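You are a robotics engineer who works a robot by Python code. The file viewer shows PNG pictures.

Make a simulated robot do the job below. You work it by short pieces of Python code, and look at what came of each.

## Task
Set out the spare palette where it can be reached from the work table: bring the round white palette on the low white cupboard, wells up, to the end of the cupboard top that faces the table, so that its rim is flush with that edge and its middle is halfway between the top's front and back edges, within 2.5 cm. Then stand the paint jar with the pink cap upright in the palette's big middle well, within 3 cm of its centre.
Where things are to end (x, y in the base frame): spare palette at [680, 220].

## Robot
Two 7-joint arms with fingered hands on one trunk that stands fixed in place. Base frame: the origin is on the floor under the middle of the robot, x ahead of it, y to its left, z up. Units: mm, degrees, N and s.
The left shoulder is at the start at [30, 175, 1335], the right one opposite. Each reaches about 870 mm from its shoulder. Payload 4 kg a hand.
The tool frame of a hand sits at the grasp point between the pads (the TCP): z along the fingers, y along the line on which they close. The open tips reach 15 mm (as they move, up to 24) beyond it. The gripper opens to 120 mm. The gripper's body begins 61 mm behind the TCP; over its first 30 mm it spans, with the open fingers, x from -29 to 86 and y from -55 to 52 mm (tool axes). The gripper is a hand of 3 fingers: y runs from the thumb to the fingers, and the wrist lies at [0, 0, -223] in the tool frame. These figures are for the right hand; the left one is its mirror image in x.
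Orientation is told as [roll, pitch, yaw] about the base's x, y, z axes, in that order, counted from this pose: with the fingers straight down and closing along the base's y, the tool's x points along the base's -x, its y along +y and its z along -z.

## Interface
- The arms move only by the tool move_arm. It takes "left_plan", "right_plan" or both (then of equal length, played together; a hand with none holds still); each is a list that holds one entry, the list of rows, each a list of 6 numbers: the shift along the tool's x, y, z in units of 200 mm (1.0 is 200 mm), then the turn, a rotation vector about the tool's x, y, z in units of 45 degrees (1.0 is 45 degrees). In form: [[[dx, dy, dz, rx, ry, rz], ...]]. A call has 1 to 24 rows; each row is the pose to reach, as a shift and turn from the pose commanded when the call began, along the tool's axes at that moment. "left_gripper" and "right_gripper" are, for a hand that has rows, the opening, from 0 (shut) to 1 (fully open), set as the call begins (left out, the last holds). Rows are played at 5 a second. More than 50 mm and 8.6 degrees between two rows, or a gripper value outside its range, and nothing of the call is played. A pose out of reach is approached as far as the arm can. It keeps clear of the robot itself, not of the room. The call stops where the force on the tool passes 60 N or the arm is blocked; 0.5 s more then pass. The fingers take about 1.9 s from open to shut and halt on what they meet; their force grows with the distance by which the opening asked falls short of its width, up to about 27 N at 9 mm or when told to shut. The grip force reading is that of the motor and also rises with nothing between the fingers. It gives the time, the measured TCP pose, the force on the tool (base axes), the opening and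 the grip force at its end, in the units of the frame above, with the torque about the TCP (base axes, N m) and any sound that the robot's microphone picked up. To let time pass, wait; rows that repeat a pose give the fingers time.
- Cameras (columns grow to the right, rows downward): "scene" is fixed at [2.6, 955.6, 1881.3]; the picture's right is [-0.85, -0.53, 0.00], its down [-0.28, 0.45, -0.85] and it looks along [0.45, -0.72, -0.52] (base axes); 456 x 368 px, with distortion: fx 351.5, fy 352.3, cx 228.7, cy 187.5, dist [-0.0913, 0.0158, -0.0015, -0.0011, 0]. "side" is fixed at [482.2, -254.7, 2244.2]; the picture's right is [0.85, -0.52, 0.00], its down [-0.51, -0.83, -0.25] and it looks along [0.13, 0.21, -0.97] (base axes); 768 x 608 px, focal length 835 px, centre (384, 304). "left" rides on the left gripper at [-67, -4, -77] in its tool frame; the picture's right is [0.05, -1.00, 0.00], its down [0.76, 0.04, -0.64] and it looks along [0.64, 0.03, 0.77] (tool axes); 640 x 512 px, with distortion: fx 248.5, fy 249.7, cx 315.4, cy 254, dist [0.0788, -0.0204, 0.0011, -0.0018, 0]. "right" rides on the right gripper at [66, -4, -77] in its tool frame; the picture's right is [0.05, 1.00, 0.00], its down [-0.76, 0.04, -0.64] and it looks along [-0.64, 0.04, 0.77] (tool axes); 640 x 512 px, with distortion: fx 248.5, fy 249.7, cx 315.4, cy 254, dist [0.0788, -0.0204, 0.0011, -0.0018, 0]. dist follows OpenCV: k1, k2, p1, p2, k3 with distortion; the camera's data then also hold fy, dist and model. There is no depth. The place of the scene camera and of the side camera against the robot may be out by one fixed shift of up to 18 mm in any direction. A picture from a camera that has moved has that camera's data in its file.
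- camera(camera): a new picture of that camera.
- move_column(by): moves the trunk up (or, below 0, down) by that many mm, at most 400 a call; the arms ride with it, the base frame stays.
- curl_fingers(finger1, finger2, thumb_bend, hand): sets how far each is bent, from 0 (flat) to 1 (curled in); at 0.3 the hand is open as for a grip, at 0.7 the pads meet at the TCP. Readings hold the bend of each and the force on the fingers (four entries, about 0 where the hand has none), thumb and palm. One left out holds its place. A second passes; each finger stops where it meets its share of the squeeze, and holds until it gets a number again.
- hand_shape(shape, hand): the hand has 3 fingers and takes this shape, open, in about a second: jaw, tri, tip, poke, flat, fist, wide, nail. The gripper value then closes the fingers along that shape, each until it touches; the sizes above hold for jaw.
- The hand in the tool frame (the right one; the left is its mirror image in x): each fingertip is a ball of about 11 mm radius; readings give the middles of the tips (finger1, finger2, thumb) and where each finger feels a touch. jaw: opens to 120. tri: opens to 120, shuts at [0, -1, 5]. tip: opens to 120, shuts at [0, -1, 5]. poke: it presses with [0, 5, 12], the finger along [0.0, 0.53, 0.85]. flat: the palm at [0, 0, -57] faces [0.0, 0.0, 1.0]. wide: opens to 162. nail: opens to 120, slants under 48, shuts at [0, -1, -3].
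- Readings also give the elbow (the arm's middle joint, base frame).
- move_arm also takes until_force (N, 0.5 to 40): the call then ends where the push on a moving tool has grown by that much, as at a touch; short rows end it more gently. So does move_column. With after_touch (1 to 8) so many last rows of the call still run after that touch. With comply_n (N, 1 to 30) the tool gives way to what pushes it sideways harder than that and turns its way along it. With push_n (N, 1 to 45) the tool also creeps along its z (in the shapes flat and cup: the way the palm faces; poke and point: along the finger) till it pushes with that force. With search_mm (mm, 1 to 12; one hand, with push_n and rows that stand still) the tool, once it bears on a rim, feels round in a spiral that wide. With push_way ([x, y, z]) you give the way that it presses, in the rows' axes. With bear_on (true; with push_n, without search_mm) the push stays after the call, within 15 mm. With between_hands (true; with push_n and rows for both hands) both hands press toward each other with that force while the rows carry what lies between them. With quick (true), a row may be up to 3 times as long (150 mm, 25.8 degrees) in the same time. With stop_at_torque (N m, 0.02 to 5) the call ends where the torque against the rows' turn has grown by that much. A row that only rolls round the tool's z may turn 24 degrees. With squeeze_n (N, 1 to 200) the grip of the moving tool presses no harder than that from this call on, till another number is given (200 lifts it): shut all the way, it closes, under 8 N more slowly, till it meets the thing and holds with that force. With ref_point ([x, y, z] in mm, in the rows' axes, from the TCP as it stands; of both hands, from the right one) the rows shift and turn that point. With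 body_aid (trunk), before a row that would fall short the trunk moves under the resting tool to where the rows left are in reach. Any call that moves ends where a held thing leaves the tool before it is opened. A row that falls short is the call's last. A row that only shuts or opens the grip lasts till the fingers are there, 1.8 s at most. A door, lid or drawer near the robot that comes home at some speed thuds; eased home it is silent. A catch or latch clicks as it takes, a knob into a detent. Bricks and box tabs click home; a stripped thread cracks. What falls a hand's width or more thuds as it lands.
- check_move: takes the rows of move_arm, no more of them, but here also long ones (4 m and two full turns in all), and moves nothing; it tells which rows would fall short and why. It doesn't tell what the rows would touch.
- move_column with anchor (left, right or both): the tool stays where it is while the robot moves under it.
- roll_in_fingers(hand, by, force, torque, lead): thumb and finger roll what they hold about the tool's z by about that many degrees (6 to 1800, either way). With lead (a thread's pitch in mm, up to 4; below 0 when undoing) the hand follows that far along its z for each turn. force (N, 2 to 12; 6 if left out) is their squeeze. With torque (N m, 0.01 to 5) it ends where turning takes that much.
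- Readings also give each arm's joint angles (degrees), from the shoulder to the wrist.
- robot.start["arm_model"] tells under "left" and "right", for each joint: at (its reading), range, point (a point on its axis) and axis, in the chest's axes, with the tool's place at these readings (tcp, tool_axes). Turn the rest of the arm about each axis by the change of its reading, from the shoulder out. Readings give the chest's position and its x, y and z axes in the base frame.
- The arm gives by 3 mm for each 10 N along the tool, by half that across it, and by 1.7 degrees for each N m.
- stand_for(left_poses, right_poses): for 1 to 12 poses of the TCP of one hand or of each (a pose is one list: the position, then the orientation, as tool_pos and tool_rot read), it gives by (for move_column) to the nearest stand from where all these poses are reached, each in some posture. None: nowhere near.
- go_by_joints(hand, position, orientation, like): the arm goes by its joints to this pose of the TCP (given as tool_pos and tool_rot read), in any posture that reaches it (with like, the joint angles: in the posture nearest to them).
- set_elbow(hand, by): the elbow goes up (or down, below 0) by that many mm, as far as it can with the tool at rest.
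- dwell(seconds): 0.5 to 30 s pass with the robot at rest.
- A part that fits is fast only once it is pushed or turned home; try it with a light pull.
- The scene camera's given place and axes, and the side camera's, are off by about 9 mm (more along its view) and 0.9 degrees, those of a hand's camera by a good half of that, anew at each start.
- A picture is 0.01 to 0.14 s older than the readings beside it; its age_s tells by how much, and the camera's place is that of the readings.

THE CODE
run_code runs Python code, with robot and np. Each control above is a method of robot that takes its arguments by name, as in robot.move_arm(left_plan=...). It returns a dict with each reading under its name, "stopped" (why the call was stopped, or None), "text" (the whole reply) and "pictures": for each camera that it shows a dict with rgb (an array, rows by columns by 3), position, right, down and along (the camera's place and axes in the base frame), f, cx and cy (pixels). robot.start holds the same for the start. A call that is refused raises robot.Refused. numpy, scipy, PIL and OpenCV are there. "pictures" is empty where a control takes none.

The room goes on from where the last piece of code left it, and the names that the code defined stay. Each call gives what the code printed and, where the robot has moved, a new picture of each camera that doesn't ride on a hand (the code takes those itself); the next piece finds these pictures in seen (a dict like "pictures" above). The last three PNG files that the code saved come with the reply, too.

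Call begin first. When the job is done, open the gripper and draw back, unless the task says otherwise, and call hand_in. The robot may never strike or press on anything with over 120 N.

Request:
begin()

```text
The code runs in /workdir/runs/start0.
time: 0.0
left_tool_pos: [398.0, 203.1, 1533.3]
left_tool_rot: [0.1, 0.0, -0.1]
left_wrist_force: [1.3, 0.2, 0.2]
left_wrist_torque: [-0.01, 0.0, 0.05]
left_grip_width: 119.9
left_finger_force: 0.1
left_shape: jaw
left_bend: [0.3, 0.3, 0.3]
left_finger forces: [0.0, 0.1, 0.0, 0.1, 0.0, 0.1]
left_fingertips: [[-15.0, 71.1, 5.0], [14.6, 71.3, 4.4], [0.2, -71.6, 3.4]]
left_joint angles: [-15.9, 9.1, 2.1, 72.2, -20.0, 104.3, 104.0]
left_elbow: [113.5, 259.8, 1646.8]
right_tool_pos: [402.5, -195.4, 1568.7]
right_tool_rot: [0.1, 0.0, 0.0]
right_wrist_force: [0.3, 0.3, 0.4]
right_wrist_torque: [-0.03, -0.01, -0.02]
right_grip_width: 120.1
right_finger_force: 0.1
right_shape: jaw
right_bend: [0.3, 0.3, 0.3]
right_finger forces: [0.0, 0.0, 0.1, 0.0, 0.1, 0.1]
right_fingertips: [[14.6, 69.3, 5.1], [-14.7, 69.7, 5.5], [0.1, -72.2, 2.5]]
right_joint angles: [-11.4, 13.6, 12.4, 60.2, -23.1, 113.1, -74.2]
right_elbow: [139.5, -254.7, 1642.3]
trunk travel left (down, up): [-396.0, 144.0]
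chest position: [1.3, -0.5, 1334.4]
chest axes: [[1.0, 0.0, -0.0003], [0.0, 1.0, 0.0], [0.0003, 0.0, 1.0]]
at 0 s; pictures: scene, side
```

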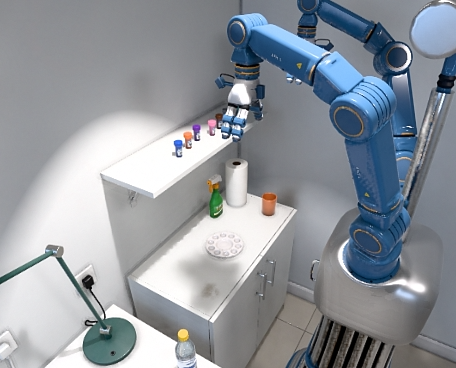

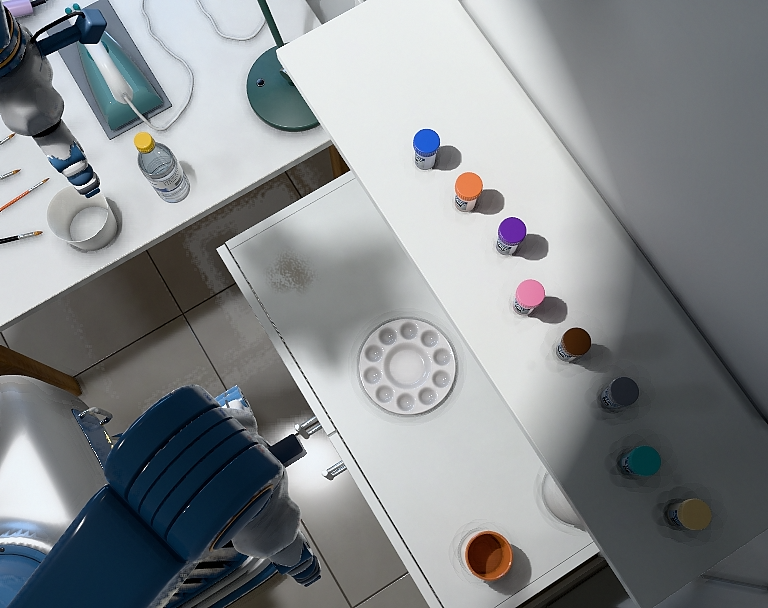

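```python
import numpy as np, cv2, json
from PIL import Image
s=robot.start
print(s.keys())
for k,v in s['pictures'].items():
    print(k,{a:(b if a!='rgb' else b.shape) for a,b in v.items()})
print(json.dumps(s['arm_model'],default=lambda o:np.array(o).tolist()))
Image.fromarray(s['pictures']['scene']['rgb']).resize((1368,1104),Image.LANCZOS).save('scene.png')
for c in ['left','right']:
    r=robot.camera(camera=c)
    print({a:(b if a!='rgb' else b.shape) for a,b in r['pictures'][c].items()})
    Image.fromarray(r['pictures'][c]['rgb']).save(c+'.png')
```

```text
dict_keys(['stopped', 'text', 'time', 'left_tool_pos', 'left_tool_rot', 'left_wrist_force', 'left_wrist_torque', 'left_grip_width', 'left_finger_force', 'left_shape', 'left_bend', 'left_finger forces', 'left_fingertips', 'left_joint angles', 'left_elbow', 'right_tool_pos', 'right_tool_rot', 'right_wrist_force', 'right_wrist_torque', 'right_grip_width', 'right_finger_force', 'right_shape', 'right_bend', 'right_finger forces', 'right_fingertips', 'right_joint angles', 'right_elbow', 'trunk travel left (down, up)', 'chest position', 'chest axes', 'pictures', 'arm_model'])
scene {'position': array([   2.6,  955.6, 1881.3]), 'right': array([-0.851 , -0.5251,  0.    ]), 'down': array([-0.2752,  0.446 , -0.8517]), 'along': array([ 0.4472, -0.7248, -0.524 ]), 'f': 351.5, 'cx': 228.7, 'cy': 187.5, 'fy': 352.3, 'dist': array([-0.0913,  0.0158, -0.0015, -0.0011,  0.    ]), 'model': 'radial', 'age_s': 0.042, 'rgb': (368, 456, 3)}
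right {'position': array([ 336.4, -199.9, 1645. ]), 'right': array([-0.0548,  0.9985, -0.001 ]), 'down': array([0.7644, 0.0425, 0.6434]), 'along': array([ 0.6424,  0.0346, -0.7656]), 'f': 248.5, 'cx': 315.4, 'cy': 254.0, 'fy': 249.7, 'dist': array([ 0.0788, -0.0204,  0.0011, -0.0018,  0.    ]), 'model': 'radial', 'age_s': 0.033, 'rgb': (512, 640, 3)}
left {'position': array([ 466.4,  200.3, 1609.5]), 'right': array([-5.440e-02, -9.985e-01,  4.000e-04]), 'down': array([-0.7638,  0.0418,  0.6442]), 'along': array([-0.6432,  0.0347, -0.7649]), 'f': 248.5, 'cx': 315.4, 'cy': 254.0, 'fy': 249.7, 'dist': array([ 0.0788, -0.0204,  0.0011, -0.0018,  0.    ]), 'model': 'radial', 'age_s': 0.045, 'rgb': (512, 640, 3)}
side {'position': array([ 482.2, -254.7, 2244.2]), 'right': array([ 0.8523, -0.5231,  0.    ]), 'down': array([-0.507 , -0.8261, -0.2459]), 'along': array([ 0.1286,  0.2096, -0.9693]), 'f': 835.2, 'cx': 384.0, 'cy': 304.0, 'age_s': 0.023, 'rgb': (608, 768, 3)}
{"left": {"at": [-15.91, 9.1, 2.15, 72.18, -20.01, 104.3, 104.01], "range": [[-129.0, 129.0], [-84.0, 118.0], [-147.0, 147.0], [2.0, 147.0], [-164.0, 164.0], [-115.0, 115.0], [-172.0, 172.0]], "point": [[29.6, 120.1, -150.1], [29.6, 175.0, 0.2], [44.8, 204.7, 94.3], [113.9, 261.8, 312.3], [201.2, 252.7, 369.4], [397.6, 203.7, 421.1], [397.6, 203.7, 351.1]], "axis": [[-0.0003, 0.3429, 0.9394], [0.2743, 0.9034, -0.3297], [-0.1519, -0.2978, -0.9425], [0.3097, 0.8912, -0.3315], [-0.9401, 0.2346, -0.2474], [0.2421, 0.9702, 0.0001], [-0.0004, 0.0, 1.0]], "slides": [false, false, false, false, false, false, false], "tcp": [397.7, 203.7, 198.5], "tool_axes": [[-1.0, 0.0, -0.0004], [0.0, 1.0, 0.0], [0.0004, 0.0, -1.0]]}, "right": {"at": [-11.44, 13.65, 12.43, 60.22, -23.13, 113.1, -74.2], "range": [[-129.0, 129.0], [-84.0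, 118.0], [-147.0, 147.0], [2.0, 147.0], [-164.0, 164.0], [-115.0, 115.0], [-172.0, 172.0]], "point": [[29.6, -120.2, -150.1], [29.6, -175.0, 0.2], [52.7, -203.9, 92.9], [138.4, -255.0, 306.5], [216.8, -247.5, 375.5], [401.6, -195.2, 457.6], [401.7, -195.2, 387.6]], "axis": [[0.0003, 0.3429, -0.9394], [-0.1984, 0.9207, 0.3361], [0.231, -0.2893, 0.929], [-0.3987, 0.8428, 0.3616], [0.885, 0.2503, 0.3926], [-0.2722, 0.9622, 0.0003], [0.0002, 0.0004, -1.0]], "slides": [false, false, false, false, false, false, false], "tcp": [401.7, -195.2, 235.0], "tool_axes": [[-1.0, 0.0001, -0.0002], [0.0001, 1.0, 0.0003], [0.0002, 0.0004, -1.0]]}}
{'position': array([ 466.4,  200.3, 1609.5]), 'right': array([-5.440e-02, -9.985e-01,  4.000e-04]), 'down': array([-0.7638,  0.0418,  0.6442]), 'along': array([-0.6432,  0.0347, -0.7649]), 'f': 248.5, 'cx': 315.4, 'cy': 254.0, 'fy': 249.7, 'dist': array([ 0.0788, -0.0204,  0.0011, -0.0018,  0.    ]), 'model': 'radial', 'age_s': 0.045, 'rgb': (512, 640, 3)}
{'position': array([ 336.4, -199.9, 1645. ]), 'right': array([-0.0548,  0.9985, -0.001 ]), 'down': array([0.7644, 0.0425, 0.6434]), 'along': array([ 0.6424,  0.0346, -0.7656]), 'f': 248.5, 'cx': 315.4, 'cy': 254.0, 'fy': 249.7, 'dist': array([ 0.0788, -0.0204,  0.0011, -0.0018,  0.    ]), 'model': 'radial', 'age_s': 0.033, 'rgb': (512, 640, 3)}
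at 0 s; pictures: scene.png, left.png, right.png
```

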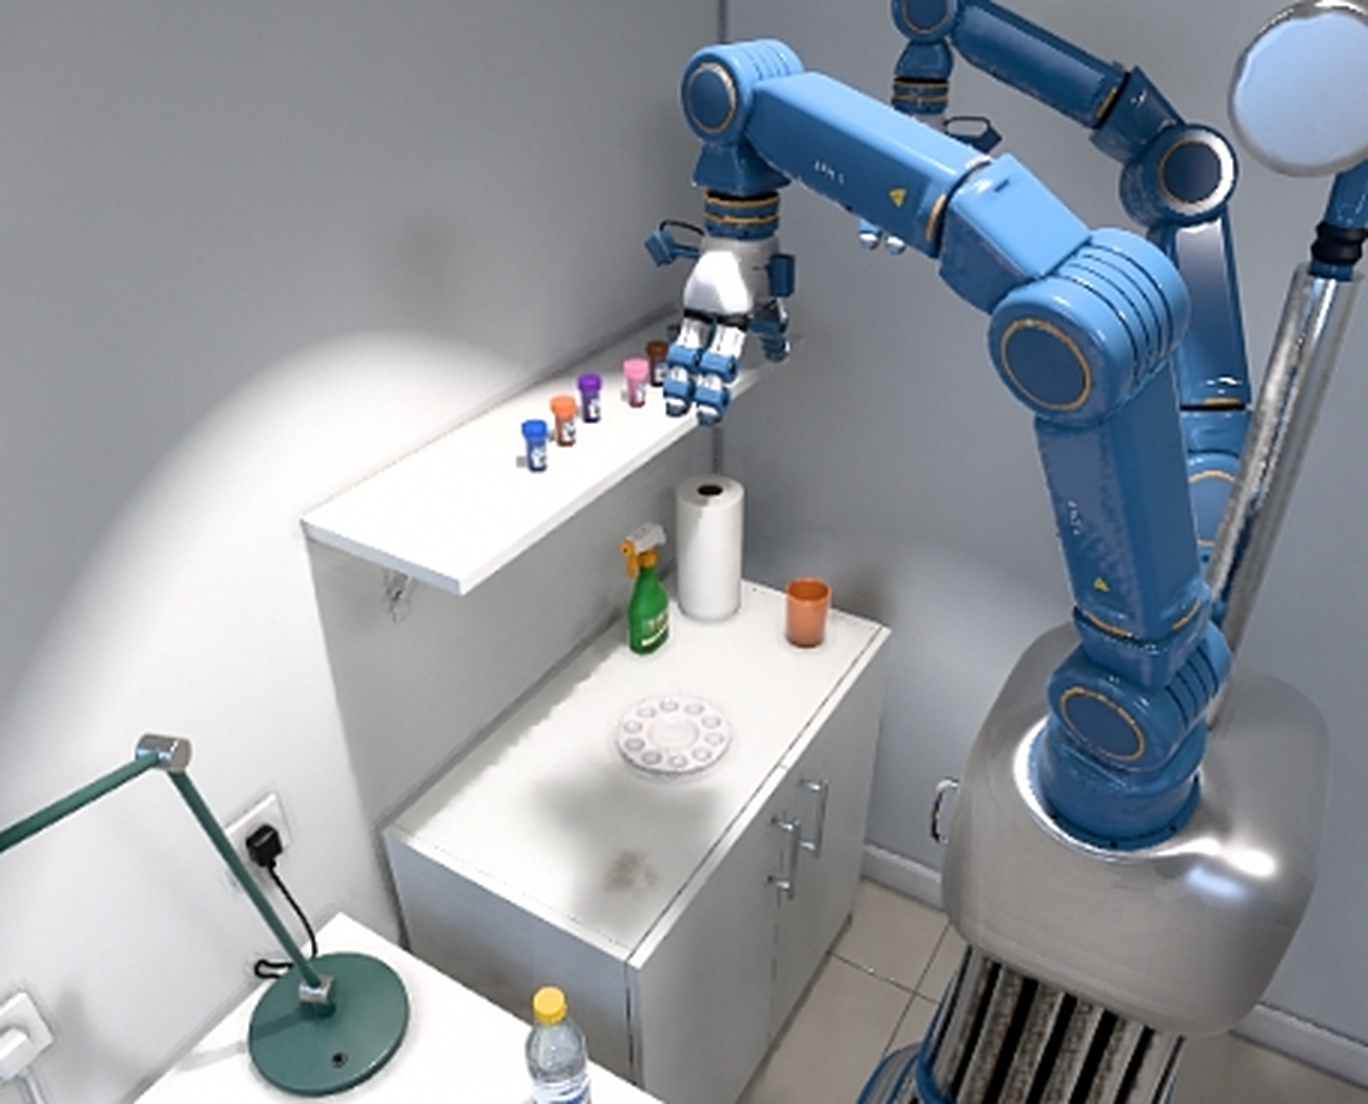

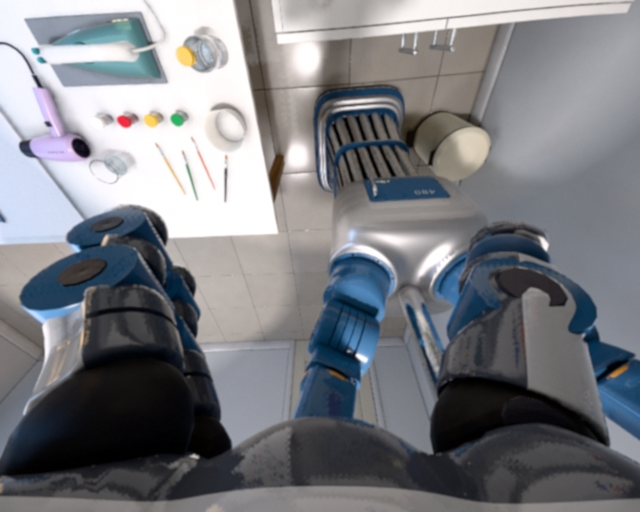

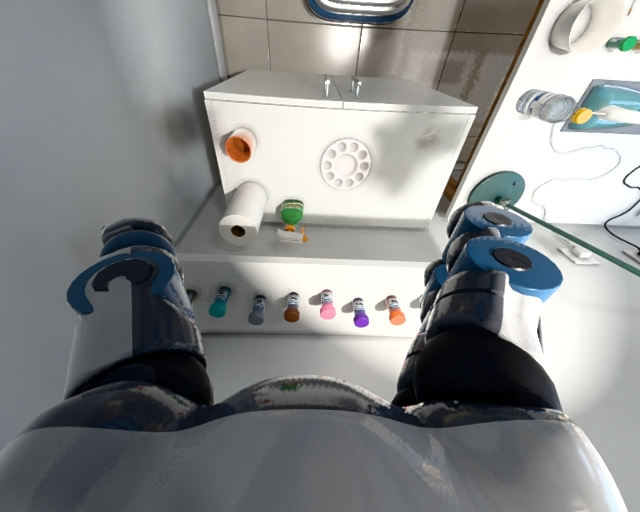

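```python
from scipy.spatial.transform import Rotation as Rot
from scipy.optimize import least_squares
def K_of(p): return np.array([[p['f'],0,p['cx']],[0,p.get('fy',p['f']),p['cy']],[0,0,1.]])
def D_of(p): return np.array(p.get('dist',np.zeros(5)),float)
def Rc(p): return np.array([p['right'],p['down'],p['along']],float)
def ray(p,u,v):
    xy=cv2.undistortPointsIter(np.array([[[u,v]]],float),K_of(p),D_of(p),None,None,(cv2.TERM_CRITERIA_COUNT|cv2.TERM_CRITERIA_EPS,100,1e-9))[0,0]
    d=Rc(p).T@np.array([xy[0],xy[1],1.]); return np.array(p['position'],float),d/np.linalg.norm(d)
def proj(p,P):
    P=np.atleast_2d(np.array(P,float)); c=(P-p['position'])@Rc(p).T
    uv,_=cv2.projectPoints(c,np.zeros(3),np.zeros(3),K_of(p),D_of(p)); return uv[:,0]
def onz(p,u,v,z):
    o,d=ray(p,u,v); return o+d*(z-o[2])/d[2]
def tri(obs):
    A=np.zeros((3,3));b=np.zeros(3);rs=[]
    for p,u,v in obs:
        o,d=ray(p,u,v);M=np.eye(3)-np.outer(d,d);A+=M;b+=M@o;rs.append((o,M))
    X=np.linalg.solve(A,b);return X.round(1),[round(float(np.linalg.norm(M@(X-o))),1) for o,M in rs]
def crop(p,box,sc,name,grid=10):
    x0,y0,x1,y1=box
    im=cv2.resize(p['rgb'][y0:y1,x0:x1],None,fx=sc,fy=sc,interpolation=cv2.INTER_CUBIC)
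    im=np.ascontiguousarray(im)
    if grid:
        for x in range((x0//grid+1)*grid,x1,grid):
            X=int((x-x0+.5)*sc); cv2.line(im,(X,0),(X,8),(255,0,0),1)
            if x%(2*grid)==0: cv2.putText(im,str(x),(X-12,20),0,.4,(255,0,0),1)
        for y in range((y0//grid+1)*grid,y1,grid):
            Y=int((y-y0+.5)*sc); cv2.line(im,(0,Y),(8,Y),(255,0,0),1)
            if y%(2*grid)==0: cv2.putText(im,str(y),(10,Y+4),0,.4,(255,0,0),1)
    Image.fromarray(im).save(name)
P0=dict(s['pictures'])
sc,sd,rc=P0['scene'],P0['side'],P0['right']
print('palette',tri([(sc,224.5,244),(sd,407,366),(rc,346,163)]))
print('pink top',tri([(sc,211.7,122),(sd,530,293),(rc,327.5,313)]))
print('blue top',tri([(sc,178,141.5),(sd,426,140)]))
print('purple top',tri([(sc,196.3,126),(sd,512,230),(rc,361.5,321)]))
print('brown top',tri([(sc,219,115.5),(sd,576,341),(rc,291.5,316)]))
print('cup front left corner',tri([(sc,212.3,322),(sd,217,248),(rc,477,107)]))
print('cup front right corner',tri([(sc,296.7,209.3),(rc,204,91)]))
print('shelf front left',tri([(sc,154,194),(sd,277,50)]))
print('orange cup top',tri([(sc,269.3,196),(sd,488,555),(rc,238,149)]))
crop(sd,(330,290,490,440),6,'a.png')
crop(rc,(190,60,490,340),4,'b.png')
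crop(sd,(460,190,640,380),5,'c.png')
```

```text
palette (array([645.4, -72. , 828.9]), [13.1, 9.1, 18.2])
pink top (array([ 747.2, -144. , 1356.2]), [17.9, 8.7, 18.5])
blue top (array([ 746.4,   78.1, 1368.4]), [7.1, 7.1])
purple top (array([ 771.3,  -72.7, 1356.4]), [19.3, 8.9, 19.7])
brown top (array([ 757.8, -214.6, 1359.2]), [18.4, 8.0, 19.0])
cup front left corner (array([473.8, 290.8, 802. ]), [9.0, 13.3, 15.9])
cup front right corner (array([ 471.9, -488. ,  840.3]), [8.4, 8.4])
shelf front left (array([ 668.8,  305. , 1300.3]), [3.9, 3.9])
orange cup top (array([ 584.7, -389.9,  935.9]), [11.2, 5.0, 14.1])
at 0 s; pictures: a.png, b.png, c.png
```

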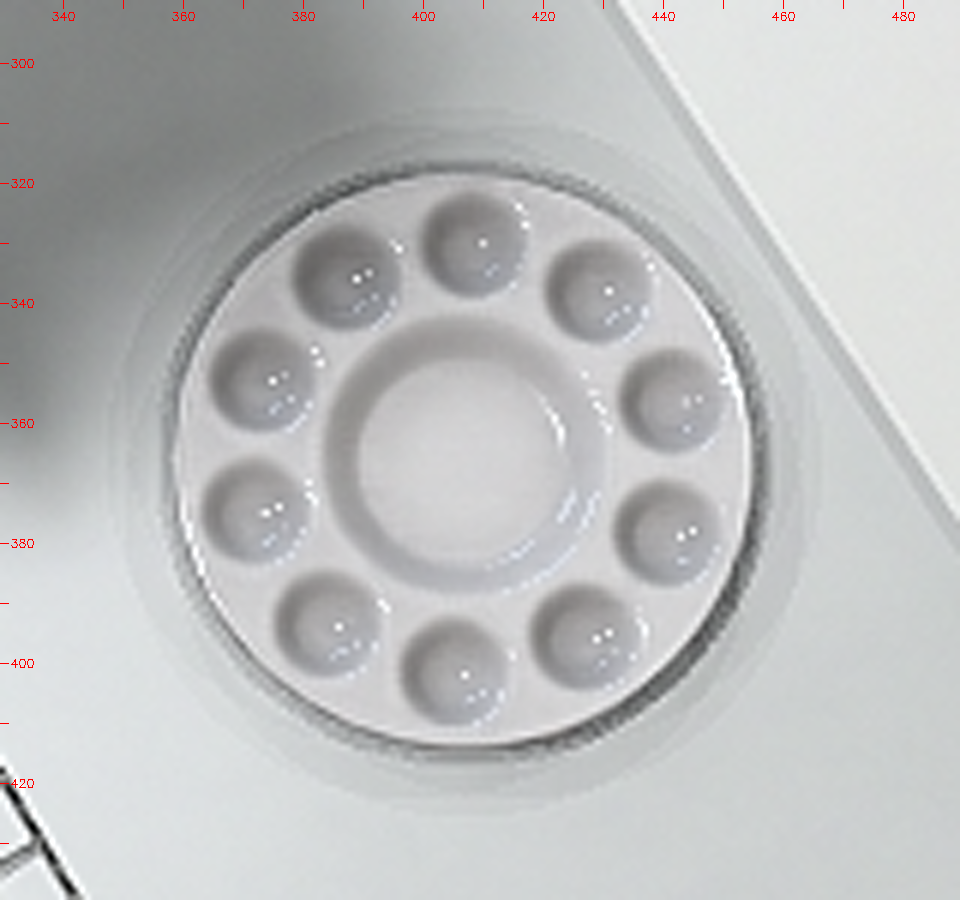

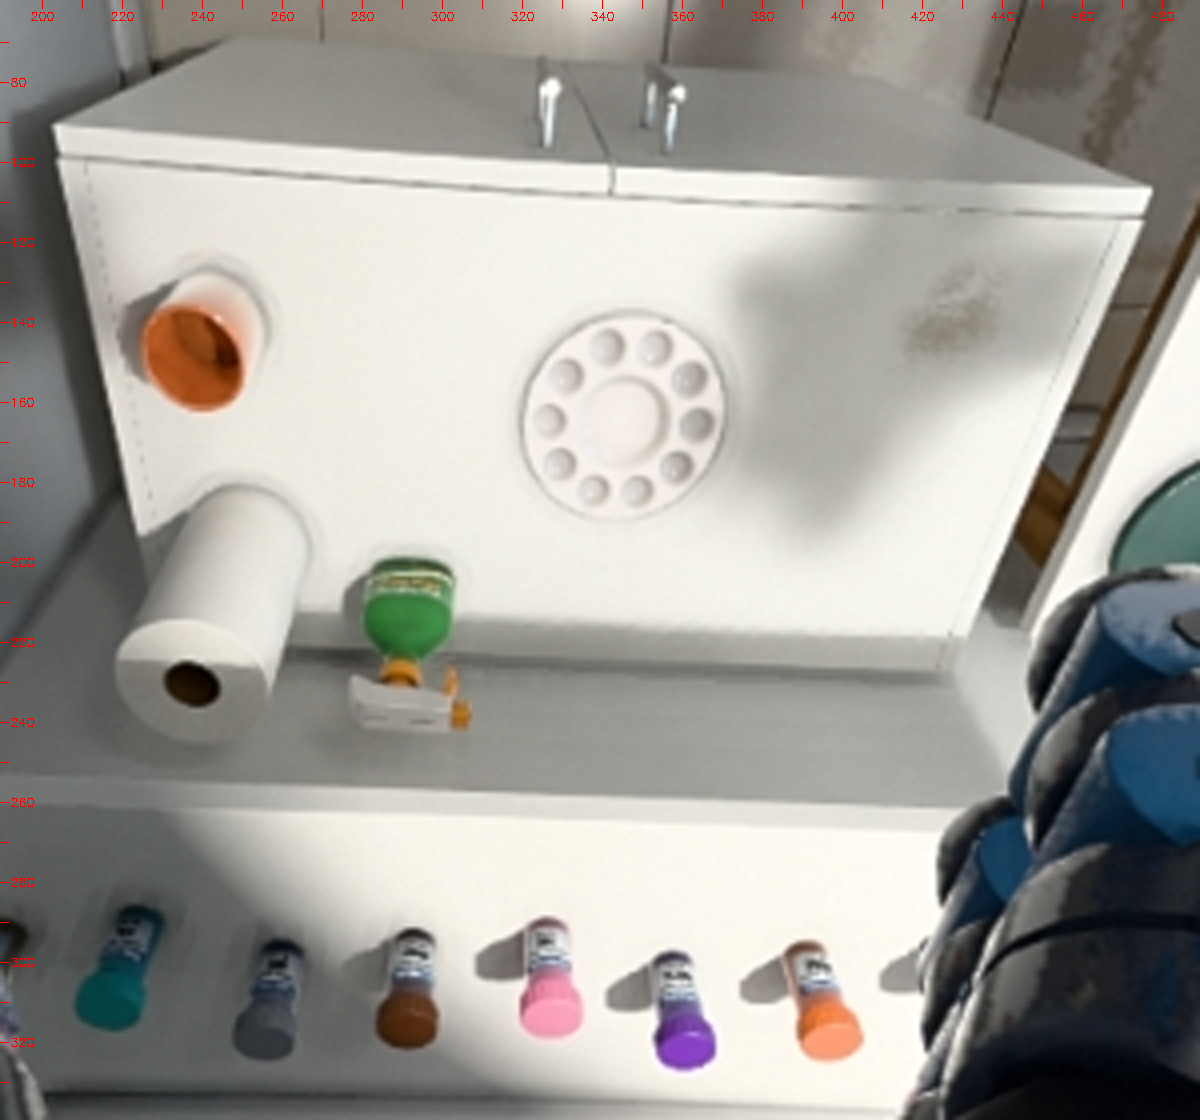

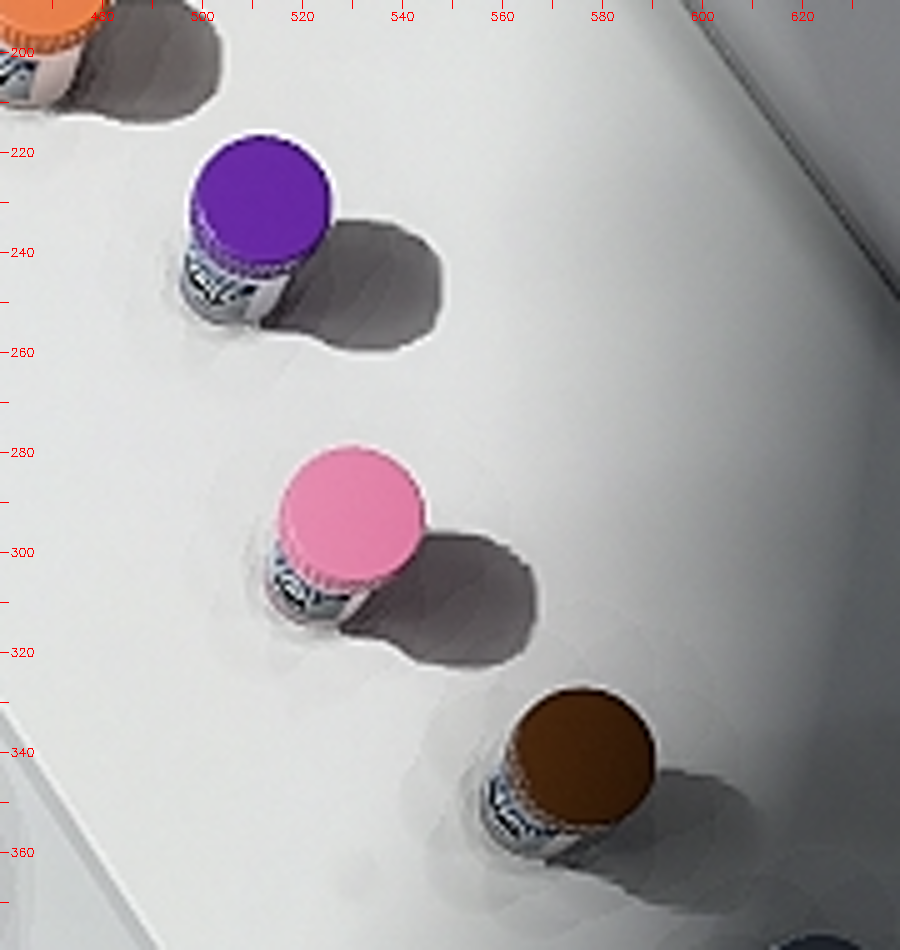

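```python
R0=np.diag([-1.,1,-1])
def Rm(rpy): return Rot.from_euler('xyz',rpy,degrees=True).as_matrix()@R0
def rpy_of(R): return Rot.from_matrix(R@R0.T).as_euler('xyz',degrees=True)
ST=dict(s)
def upd(r):
    for k,v in r.items():
        if k not in('pictures',): ST[k]=v
    return r
def pose(h): return np.array(ST[h+'_tool_pos'],float),Rm(ST[h+'_tool_rot'])
def rows_to(h,pos,R=None,step=35,ang=6,frm=None):
    p0,Ra=frm if frm else pose(h)
    if R is None: R=Ra
    R=np.array(R,float)
    if R.shape==(3,): R=Rm(R)
    d=Ra.T@(np.array(pos,float)-p0); rv=Rot.from_matrix(Ra.T@R).as_rotvec(degrees=True)
    n=max(1,int(np.ceil(max(np.linalg.norm(d)/step,np.linalg.norm(rv)/ang))))
    return [list(map(float,np.r_[d*(i/n)/200,rv*(i/n)/45])) for i in range(1,n+1)]
def show(h,r=None):
    print(h,'pos',ST[h+'_tool_pos'],'rot',ST[h+'_tool_rot'],'F',ST[h+'_wrist_force'],'w',ST[h+'_grip_width'],'gf',ST[h+'_finger_force'],'elb',ST[h+'_elbow'],'J',ST[h+'_joint angles'],'chest',ST['chest position'],'stopped',ST.get('stopped'))
def goto(h,pos,R=None,step=35,ang=6,grip=None,quiet=False,**kw):
    if R is None: R=pose(h)[1]
    for it in range(8):
        rows=rows_to(h,pos,R,step,ang); more=len(rows)>24
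        a={h+'_plan':[rows[:24]]}
        if grip is not None: a[h+'_gripper']=grip
        r=upd(robot.move_arm(**a,**kw))
        if r['stopped'] or not more: break
    if not quiet: show(h)
    return r
def chk(h,pos,R=None):
    rows=rows_to(h,pos,R,60,10)
    r=robot.check_move(**{h+'_plan':[rows]}); print(r['text']); return r
PIC={}
def snap(h,name,save=True):
    r=robot.camera(camera=h); p=r['pictures'][h]
    if h in('left','right'): p['tcp'],p['R']=pose(h)
    PIC[name]=p
    if save: Image.fromarray(p['rgb']).save(name+'.png')
    return p
chk('left',[480,150,1500],[0,-60,0])
```

```text
every row is in reach
left fingertips at the last pose, as now bent (base frame): [[492.0, 222.0, 1510.0], [477.0, 222.0, 1484.0], [483.0, 79.0, 1498.0]]
at 0 s; pictures: scene, side
```

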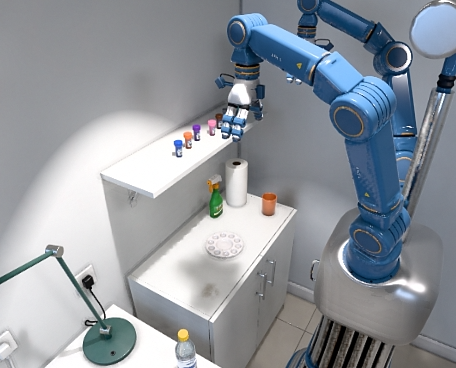

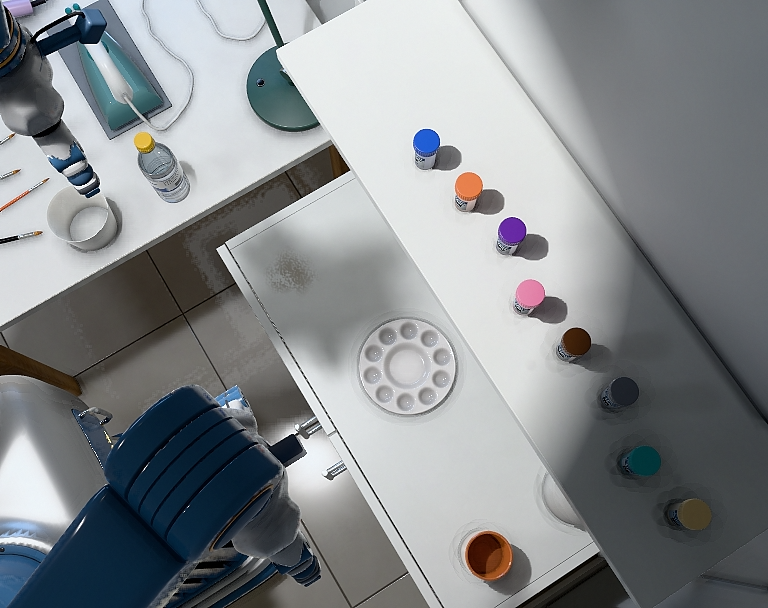

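```python
goto('left',[500,150,1500],[0,-65,0])
snap('left','L1')
goto('left',[560,30,1450],[0,-75,-15])
snap('left','L2')
```

```text
left pos [500.8, 150.7, 1498.3] rot [0.2, -64.8, -0.1] F [-0.4, -1.3, 0.7] w 119.9 gf 0.0 elb [24.1, 283.1, 1650.7] J [-11.5, -6.7, 10.3, 121.9, -86.2, 27.7, 168.3] chest [1.0, -0.5, 1334.4] stopped None
left pos [559.0, 30.0, 1451.5] rot [-0.7, -75.5, -14.2] F [0.4, -0.1, -0.2] w 119.9 gf 0.1 elb [78.9, 68.3, 1648.4] J [92.9, -38.6, 97.8, 121.6, -29.5, -27.1, 132.7] chest [0.9, -0.1, 1334.7] stopped None
at 7 s; pictures: scene, side, L1.png, L2.png
```

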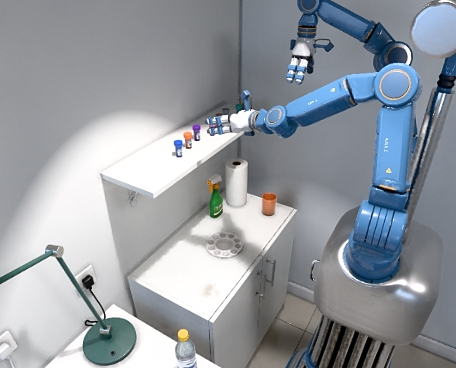

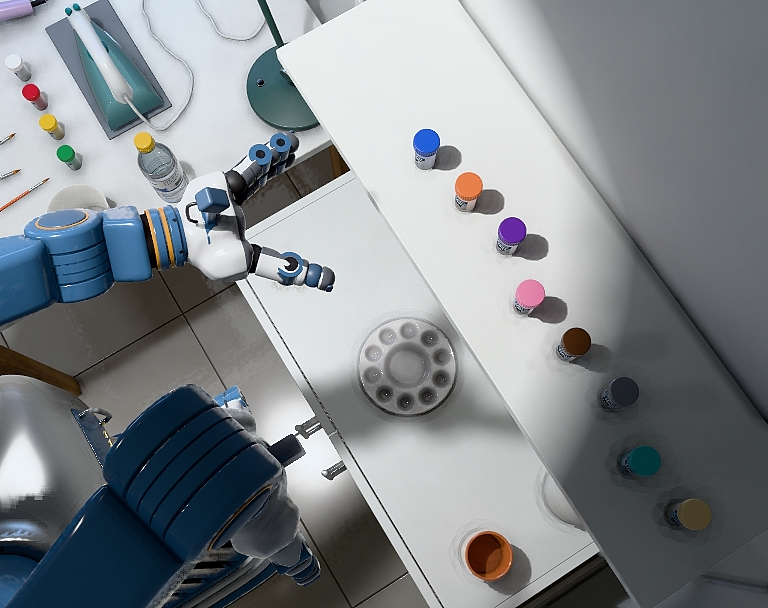

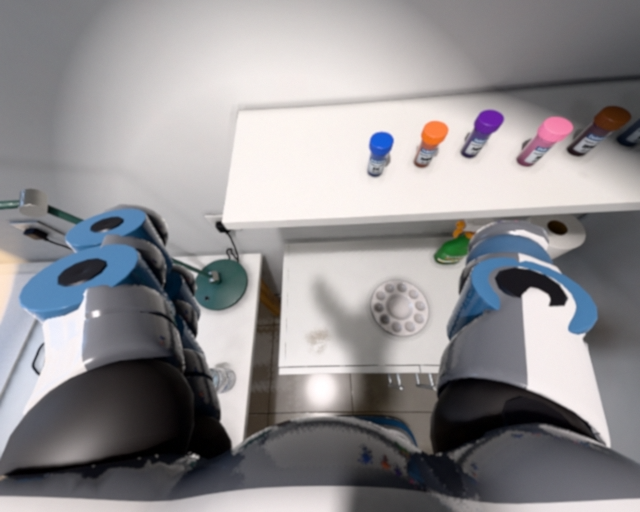

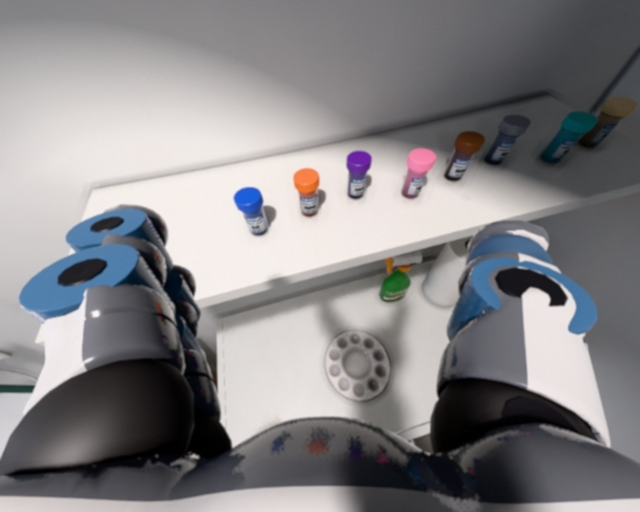

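```python
goto('left',[630,-80,1420],[0,-70,-20])
snap('left','L3')
goto('left',[520,60,1420],[0,-50,-5])
snap('left','L4')
print(robot.stand_for(left_poses=[[645,-72,830,0,-25,-10],[680,220,830,0,-25,0]])['text'])
```

```text
left pos [629.6, -81.1, 1420.2] rot [-0.1, -69.8, -20.0] F [-0.6, -0.1, -0.5] w 119.9 gf 0.0 elb [152.0, 41.4, 1614.8] J [112.3, -45.6, 123.7, 98.5, -34.8, -14.3, 139.8] chest [-0.3, -0.2, 1334.7] stopped None
left pos [520.4, 60.0, 1420.0] rot [0.1, -49.8, -5.1] F [1.2, 0.2, -0.2] w 119.9 gf 0.1 elb [78.4, 175.2, 1665.3] J [98.3, -17.7, 117.5, 114.4, -43.0, 19.6, 138.3] chest [0.7, -1.4, 1334.1] stopped None
by: -300.0
at 11 s; pictures: scene, side, L3.png, L4.png
```

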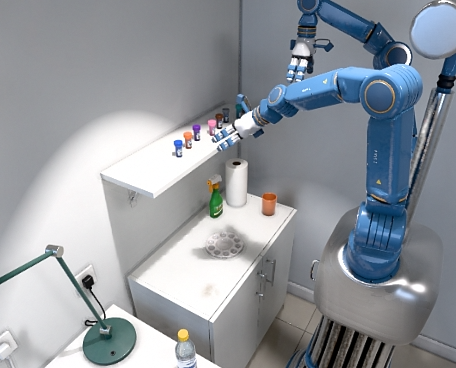

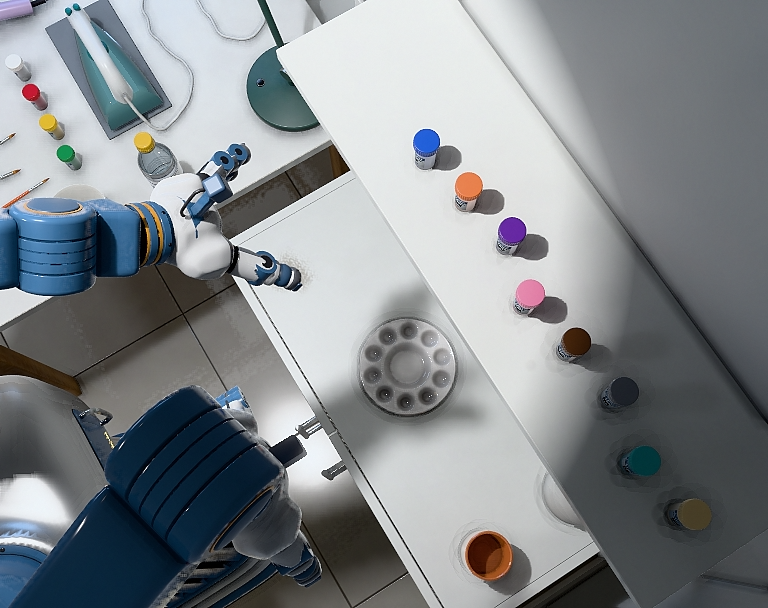

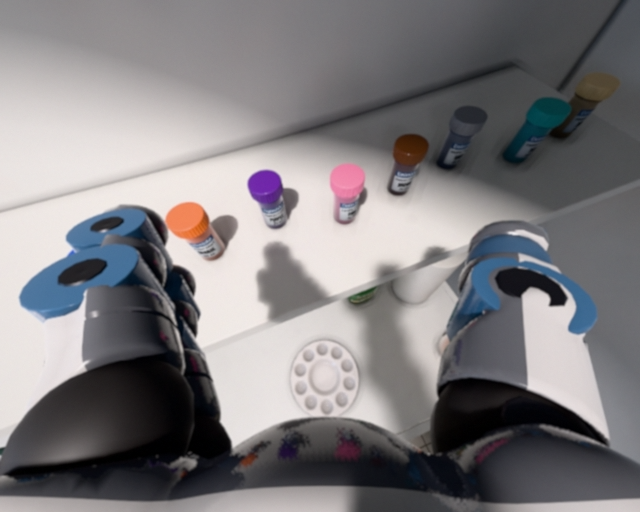

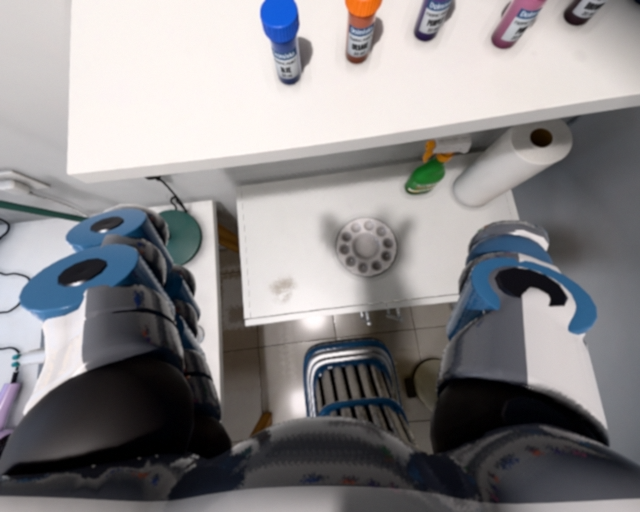

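```python
L1,L2,L3,L4=[PIC[k] for k in('L1','L2','L3','L4')]
print('pink',tri([(L1,557,125),(L2,422,156),(L3,347,175)]))
print('purple',tri([(L1,490,117),(L2,359,157),(L3,265,180)]))
print('pal',tri([(L1,399,307),(L2,357,364),(L3,324,377),(L4,366,246)]))
print('shelf corner',tri([(L1,222,222),(L4,66,172)]))
print('cup FL',tri([(L1,279,374),(L4,245,326)]))
print('cup BL',tri([(L1,283,244),(L4,237,187),(L2,217,318)]))
r=upd(robot.move_column(by=-330)); show('left'); show('right')
snap('left','L5')
```

```text
pink (array([ 738.4, -151. , 1345.2]), [0.1, 1.0, 1.1])
purple (array([ 764.9,  -79.8, 1344. ]), [0.6, 0.3, 0.9])
pal (array([630.9, -73.2, 813.6]), [0.4, 3.3, 1.8, 2.9])
shelf corner (array([ 657.7,  295.4, 1287.6]), [0.7, 0.7])
cup FL (array([455. , 291. , 804.1]), [0.7, 0.7])
cup BL (array([900.2, 306.9, 745.1]), [0.6, 3.8, 4.0])
left pos [521.9, 59.4, 1090.5] rot [0.0, -49.8, -5.1] F [0.5, -0.1, -0.6] w 119.9 gf 0.0 elb [75.6, 179.3, 1340.6] J [98.2, -17.7, 117.5, 114.5, -43.2, 19.6, 138.6] chest [-0.5, -0.3, 1004.5] stopped None
right pos [402.8, -194.7, 1239.1] rot [0.1, 0.0, 0.0] F [0.9, 0.4, -1.0] w 120.1 gf 0.0 elb [136.9, -255.5, 1310.9] J [-11.5, 13.7, 12.4, 60.2, -23.1, 113.1, -74.2] chest [-0.5, -0.3, 1004.5] stopped None
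at 15 s; pictures: scene, side, L5.png
```

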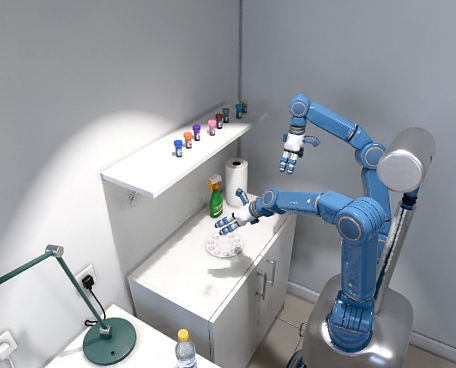

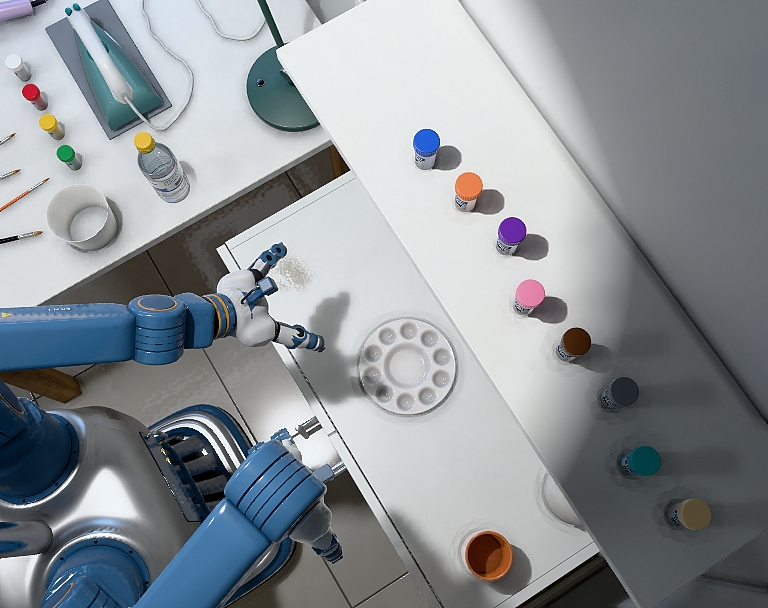

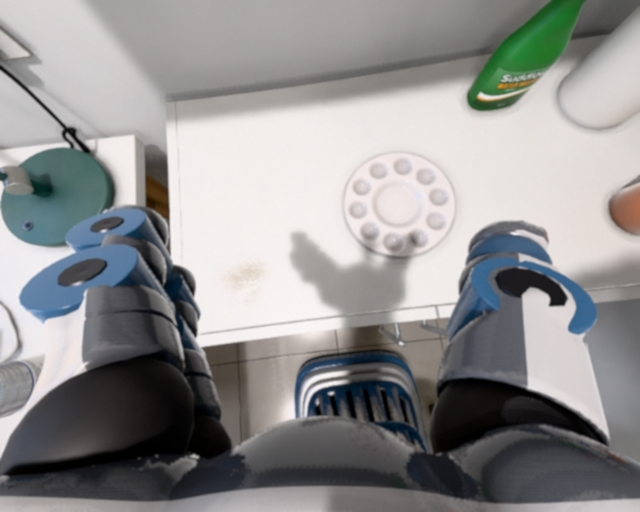

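```python
goto('left',[610,200,1010],[0,-48,0])
snap('left','L6')
goto('left',[600,-60,930],[0,-45,-10])
snap('left','L7')
goto('left',[490,-40,880],[0,-72,-10])
snap('left','L8')
```

```text
left pos [609.9, 200.2, 1008.0] rot [-0.1, -48.2, 0.0] F [0.7, 0.5, -0.3] w 119.9 gf 0.0 elb [176.4, 150.9, 1304.7] J [129.8, -31.9, 118.5, 106.6, 61.4, 11.5, 30.7] chest [-0.5, -0.3, 1004.3] stopped None
left pos [600.0, -57.9, 929.1] rot [0.3, -44.6, -10.0] F [0.1, -0.1, 0.1] w 119.9 gf 0.1 elb [171.1, -31.7, 1228.3] J [111.4, -62.3, 117.8, 98.7, 75.9, 17.0, 45.1] chest [-0.2, 0.9, 1005.4] stopped None
left pos [490.3, -41.1, 880.7] rot [-0.4, -72.2, -9.9] F [0.4, 0.1, 0.7] w 119.9 gf 0.0 elb [125.6, -74.9, 1203.9] J [102.1, -67.9, 129.8, 135.0, 19.1, -52.6, 119.4] chest [0.8, -0.1, 1003.8] stopped None
at 23 s; pictures: scene, side, L6.png, L7.png, L8.png
```

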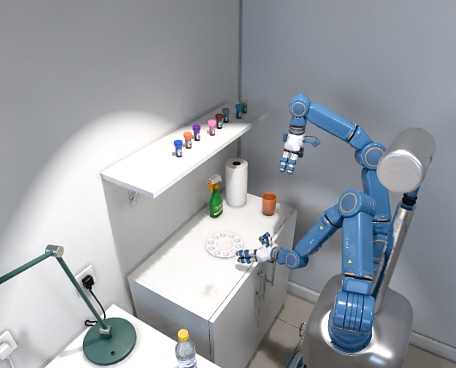

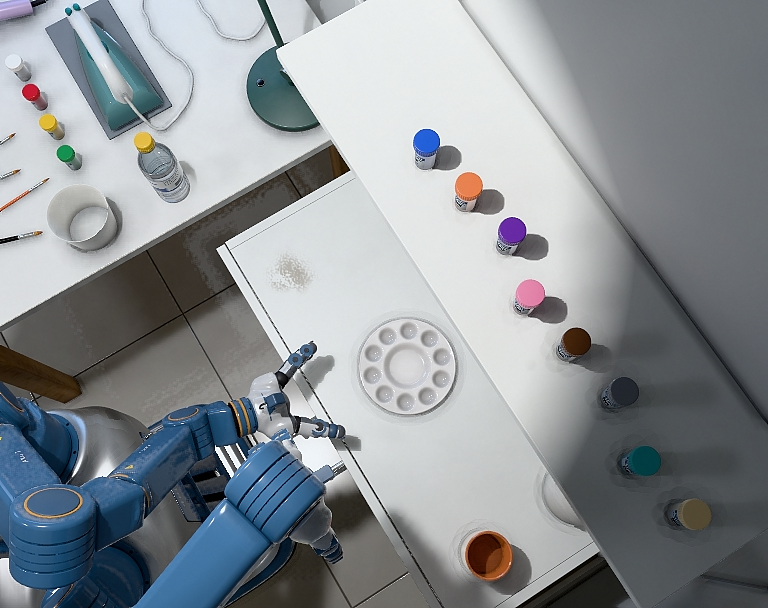

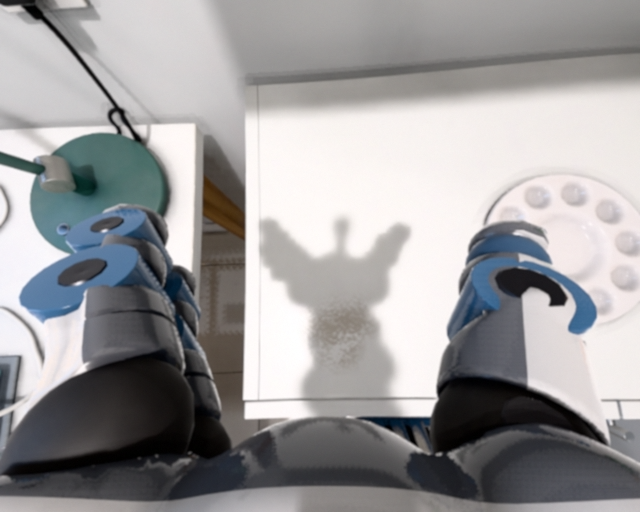

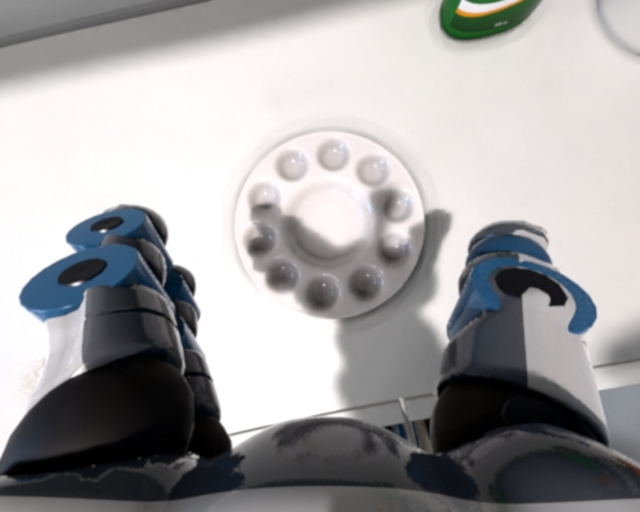

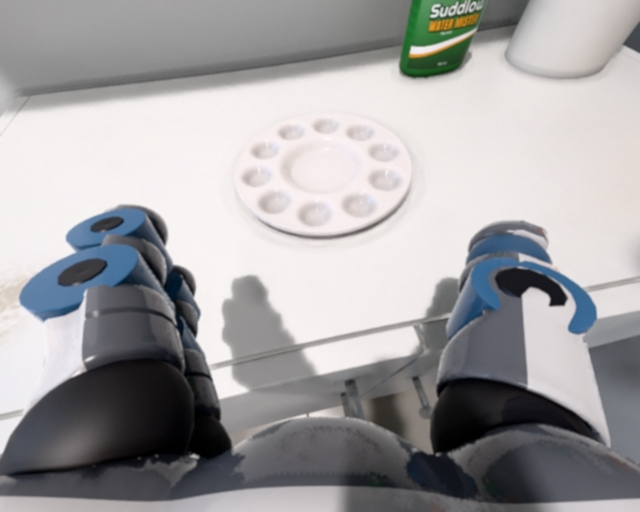

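```python
L5,L6,L7,L8=[PIC[k] for k in('L5','L6','L7','L8')]
crop(L7,(220,110,440,330),5,'a.png')
crop(L8,(220,100,430,250),5,'b.png')
crop(L5,(330,140,470,270),7,'c.png')
print('BL',tri([(L5,167,101),(L6,246,85),(L8,21,96)]))
print('FL',tri([(L1,279,374),(L4,245,326),(L6,244,418)]))
```

```text
BL (array([881.3, 293.2, 793.7]), [1.0, 1.9, 2.0])
FL (array([454.9, 294.7, 793.6]), [1.6, 1.4, 2.1])
at 23 s; pictures: a.png, b.png, c.png
```

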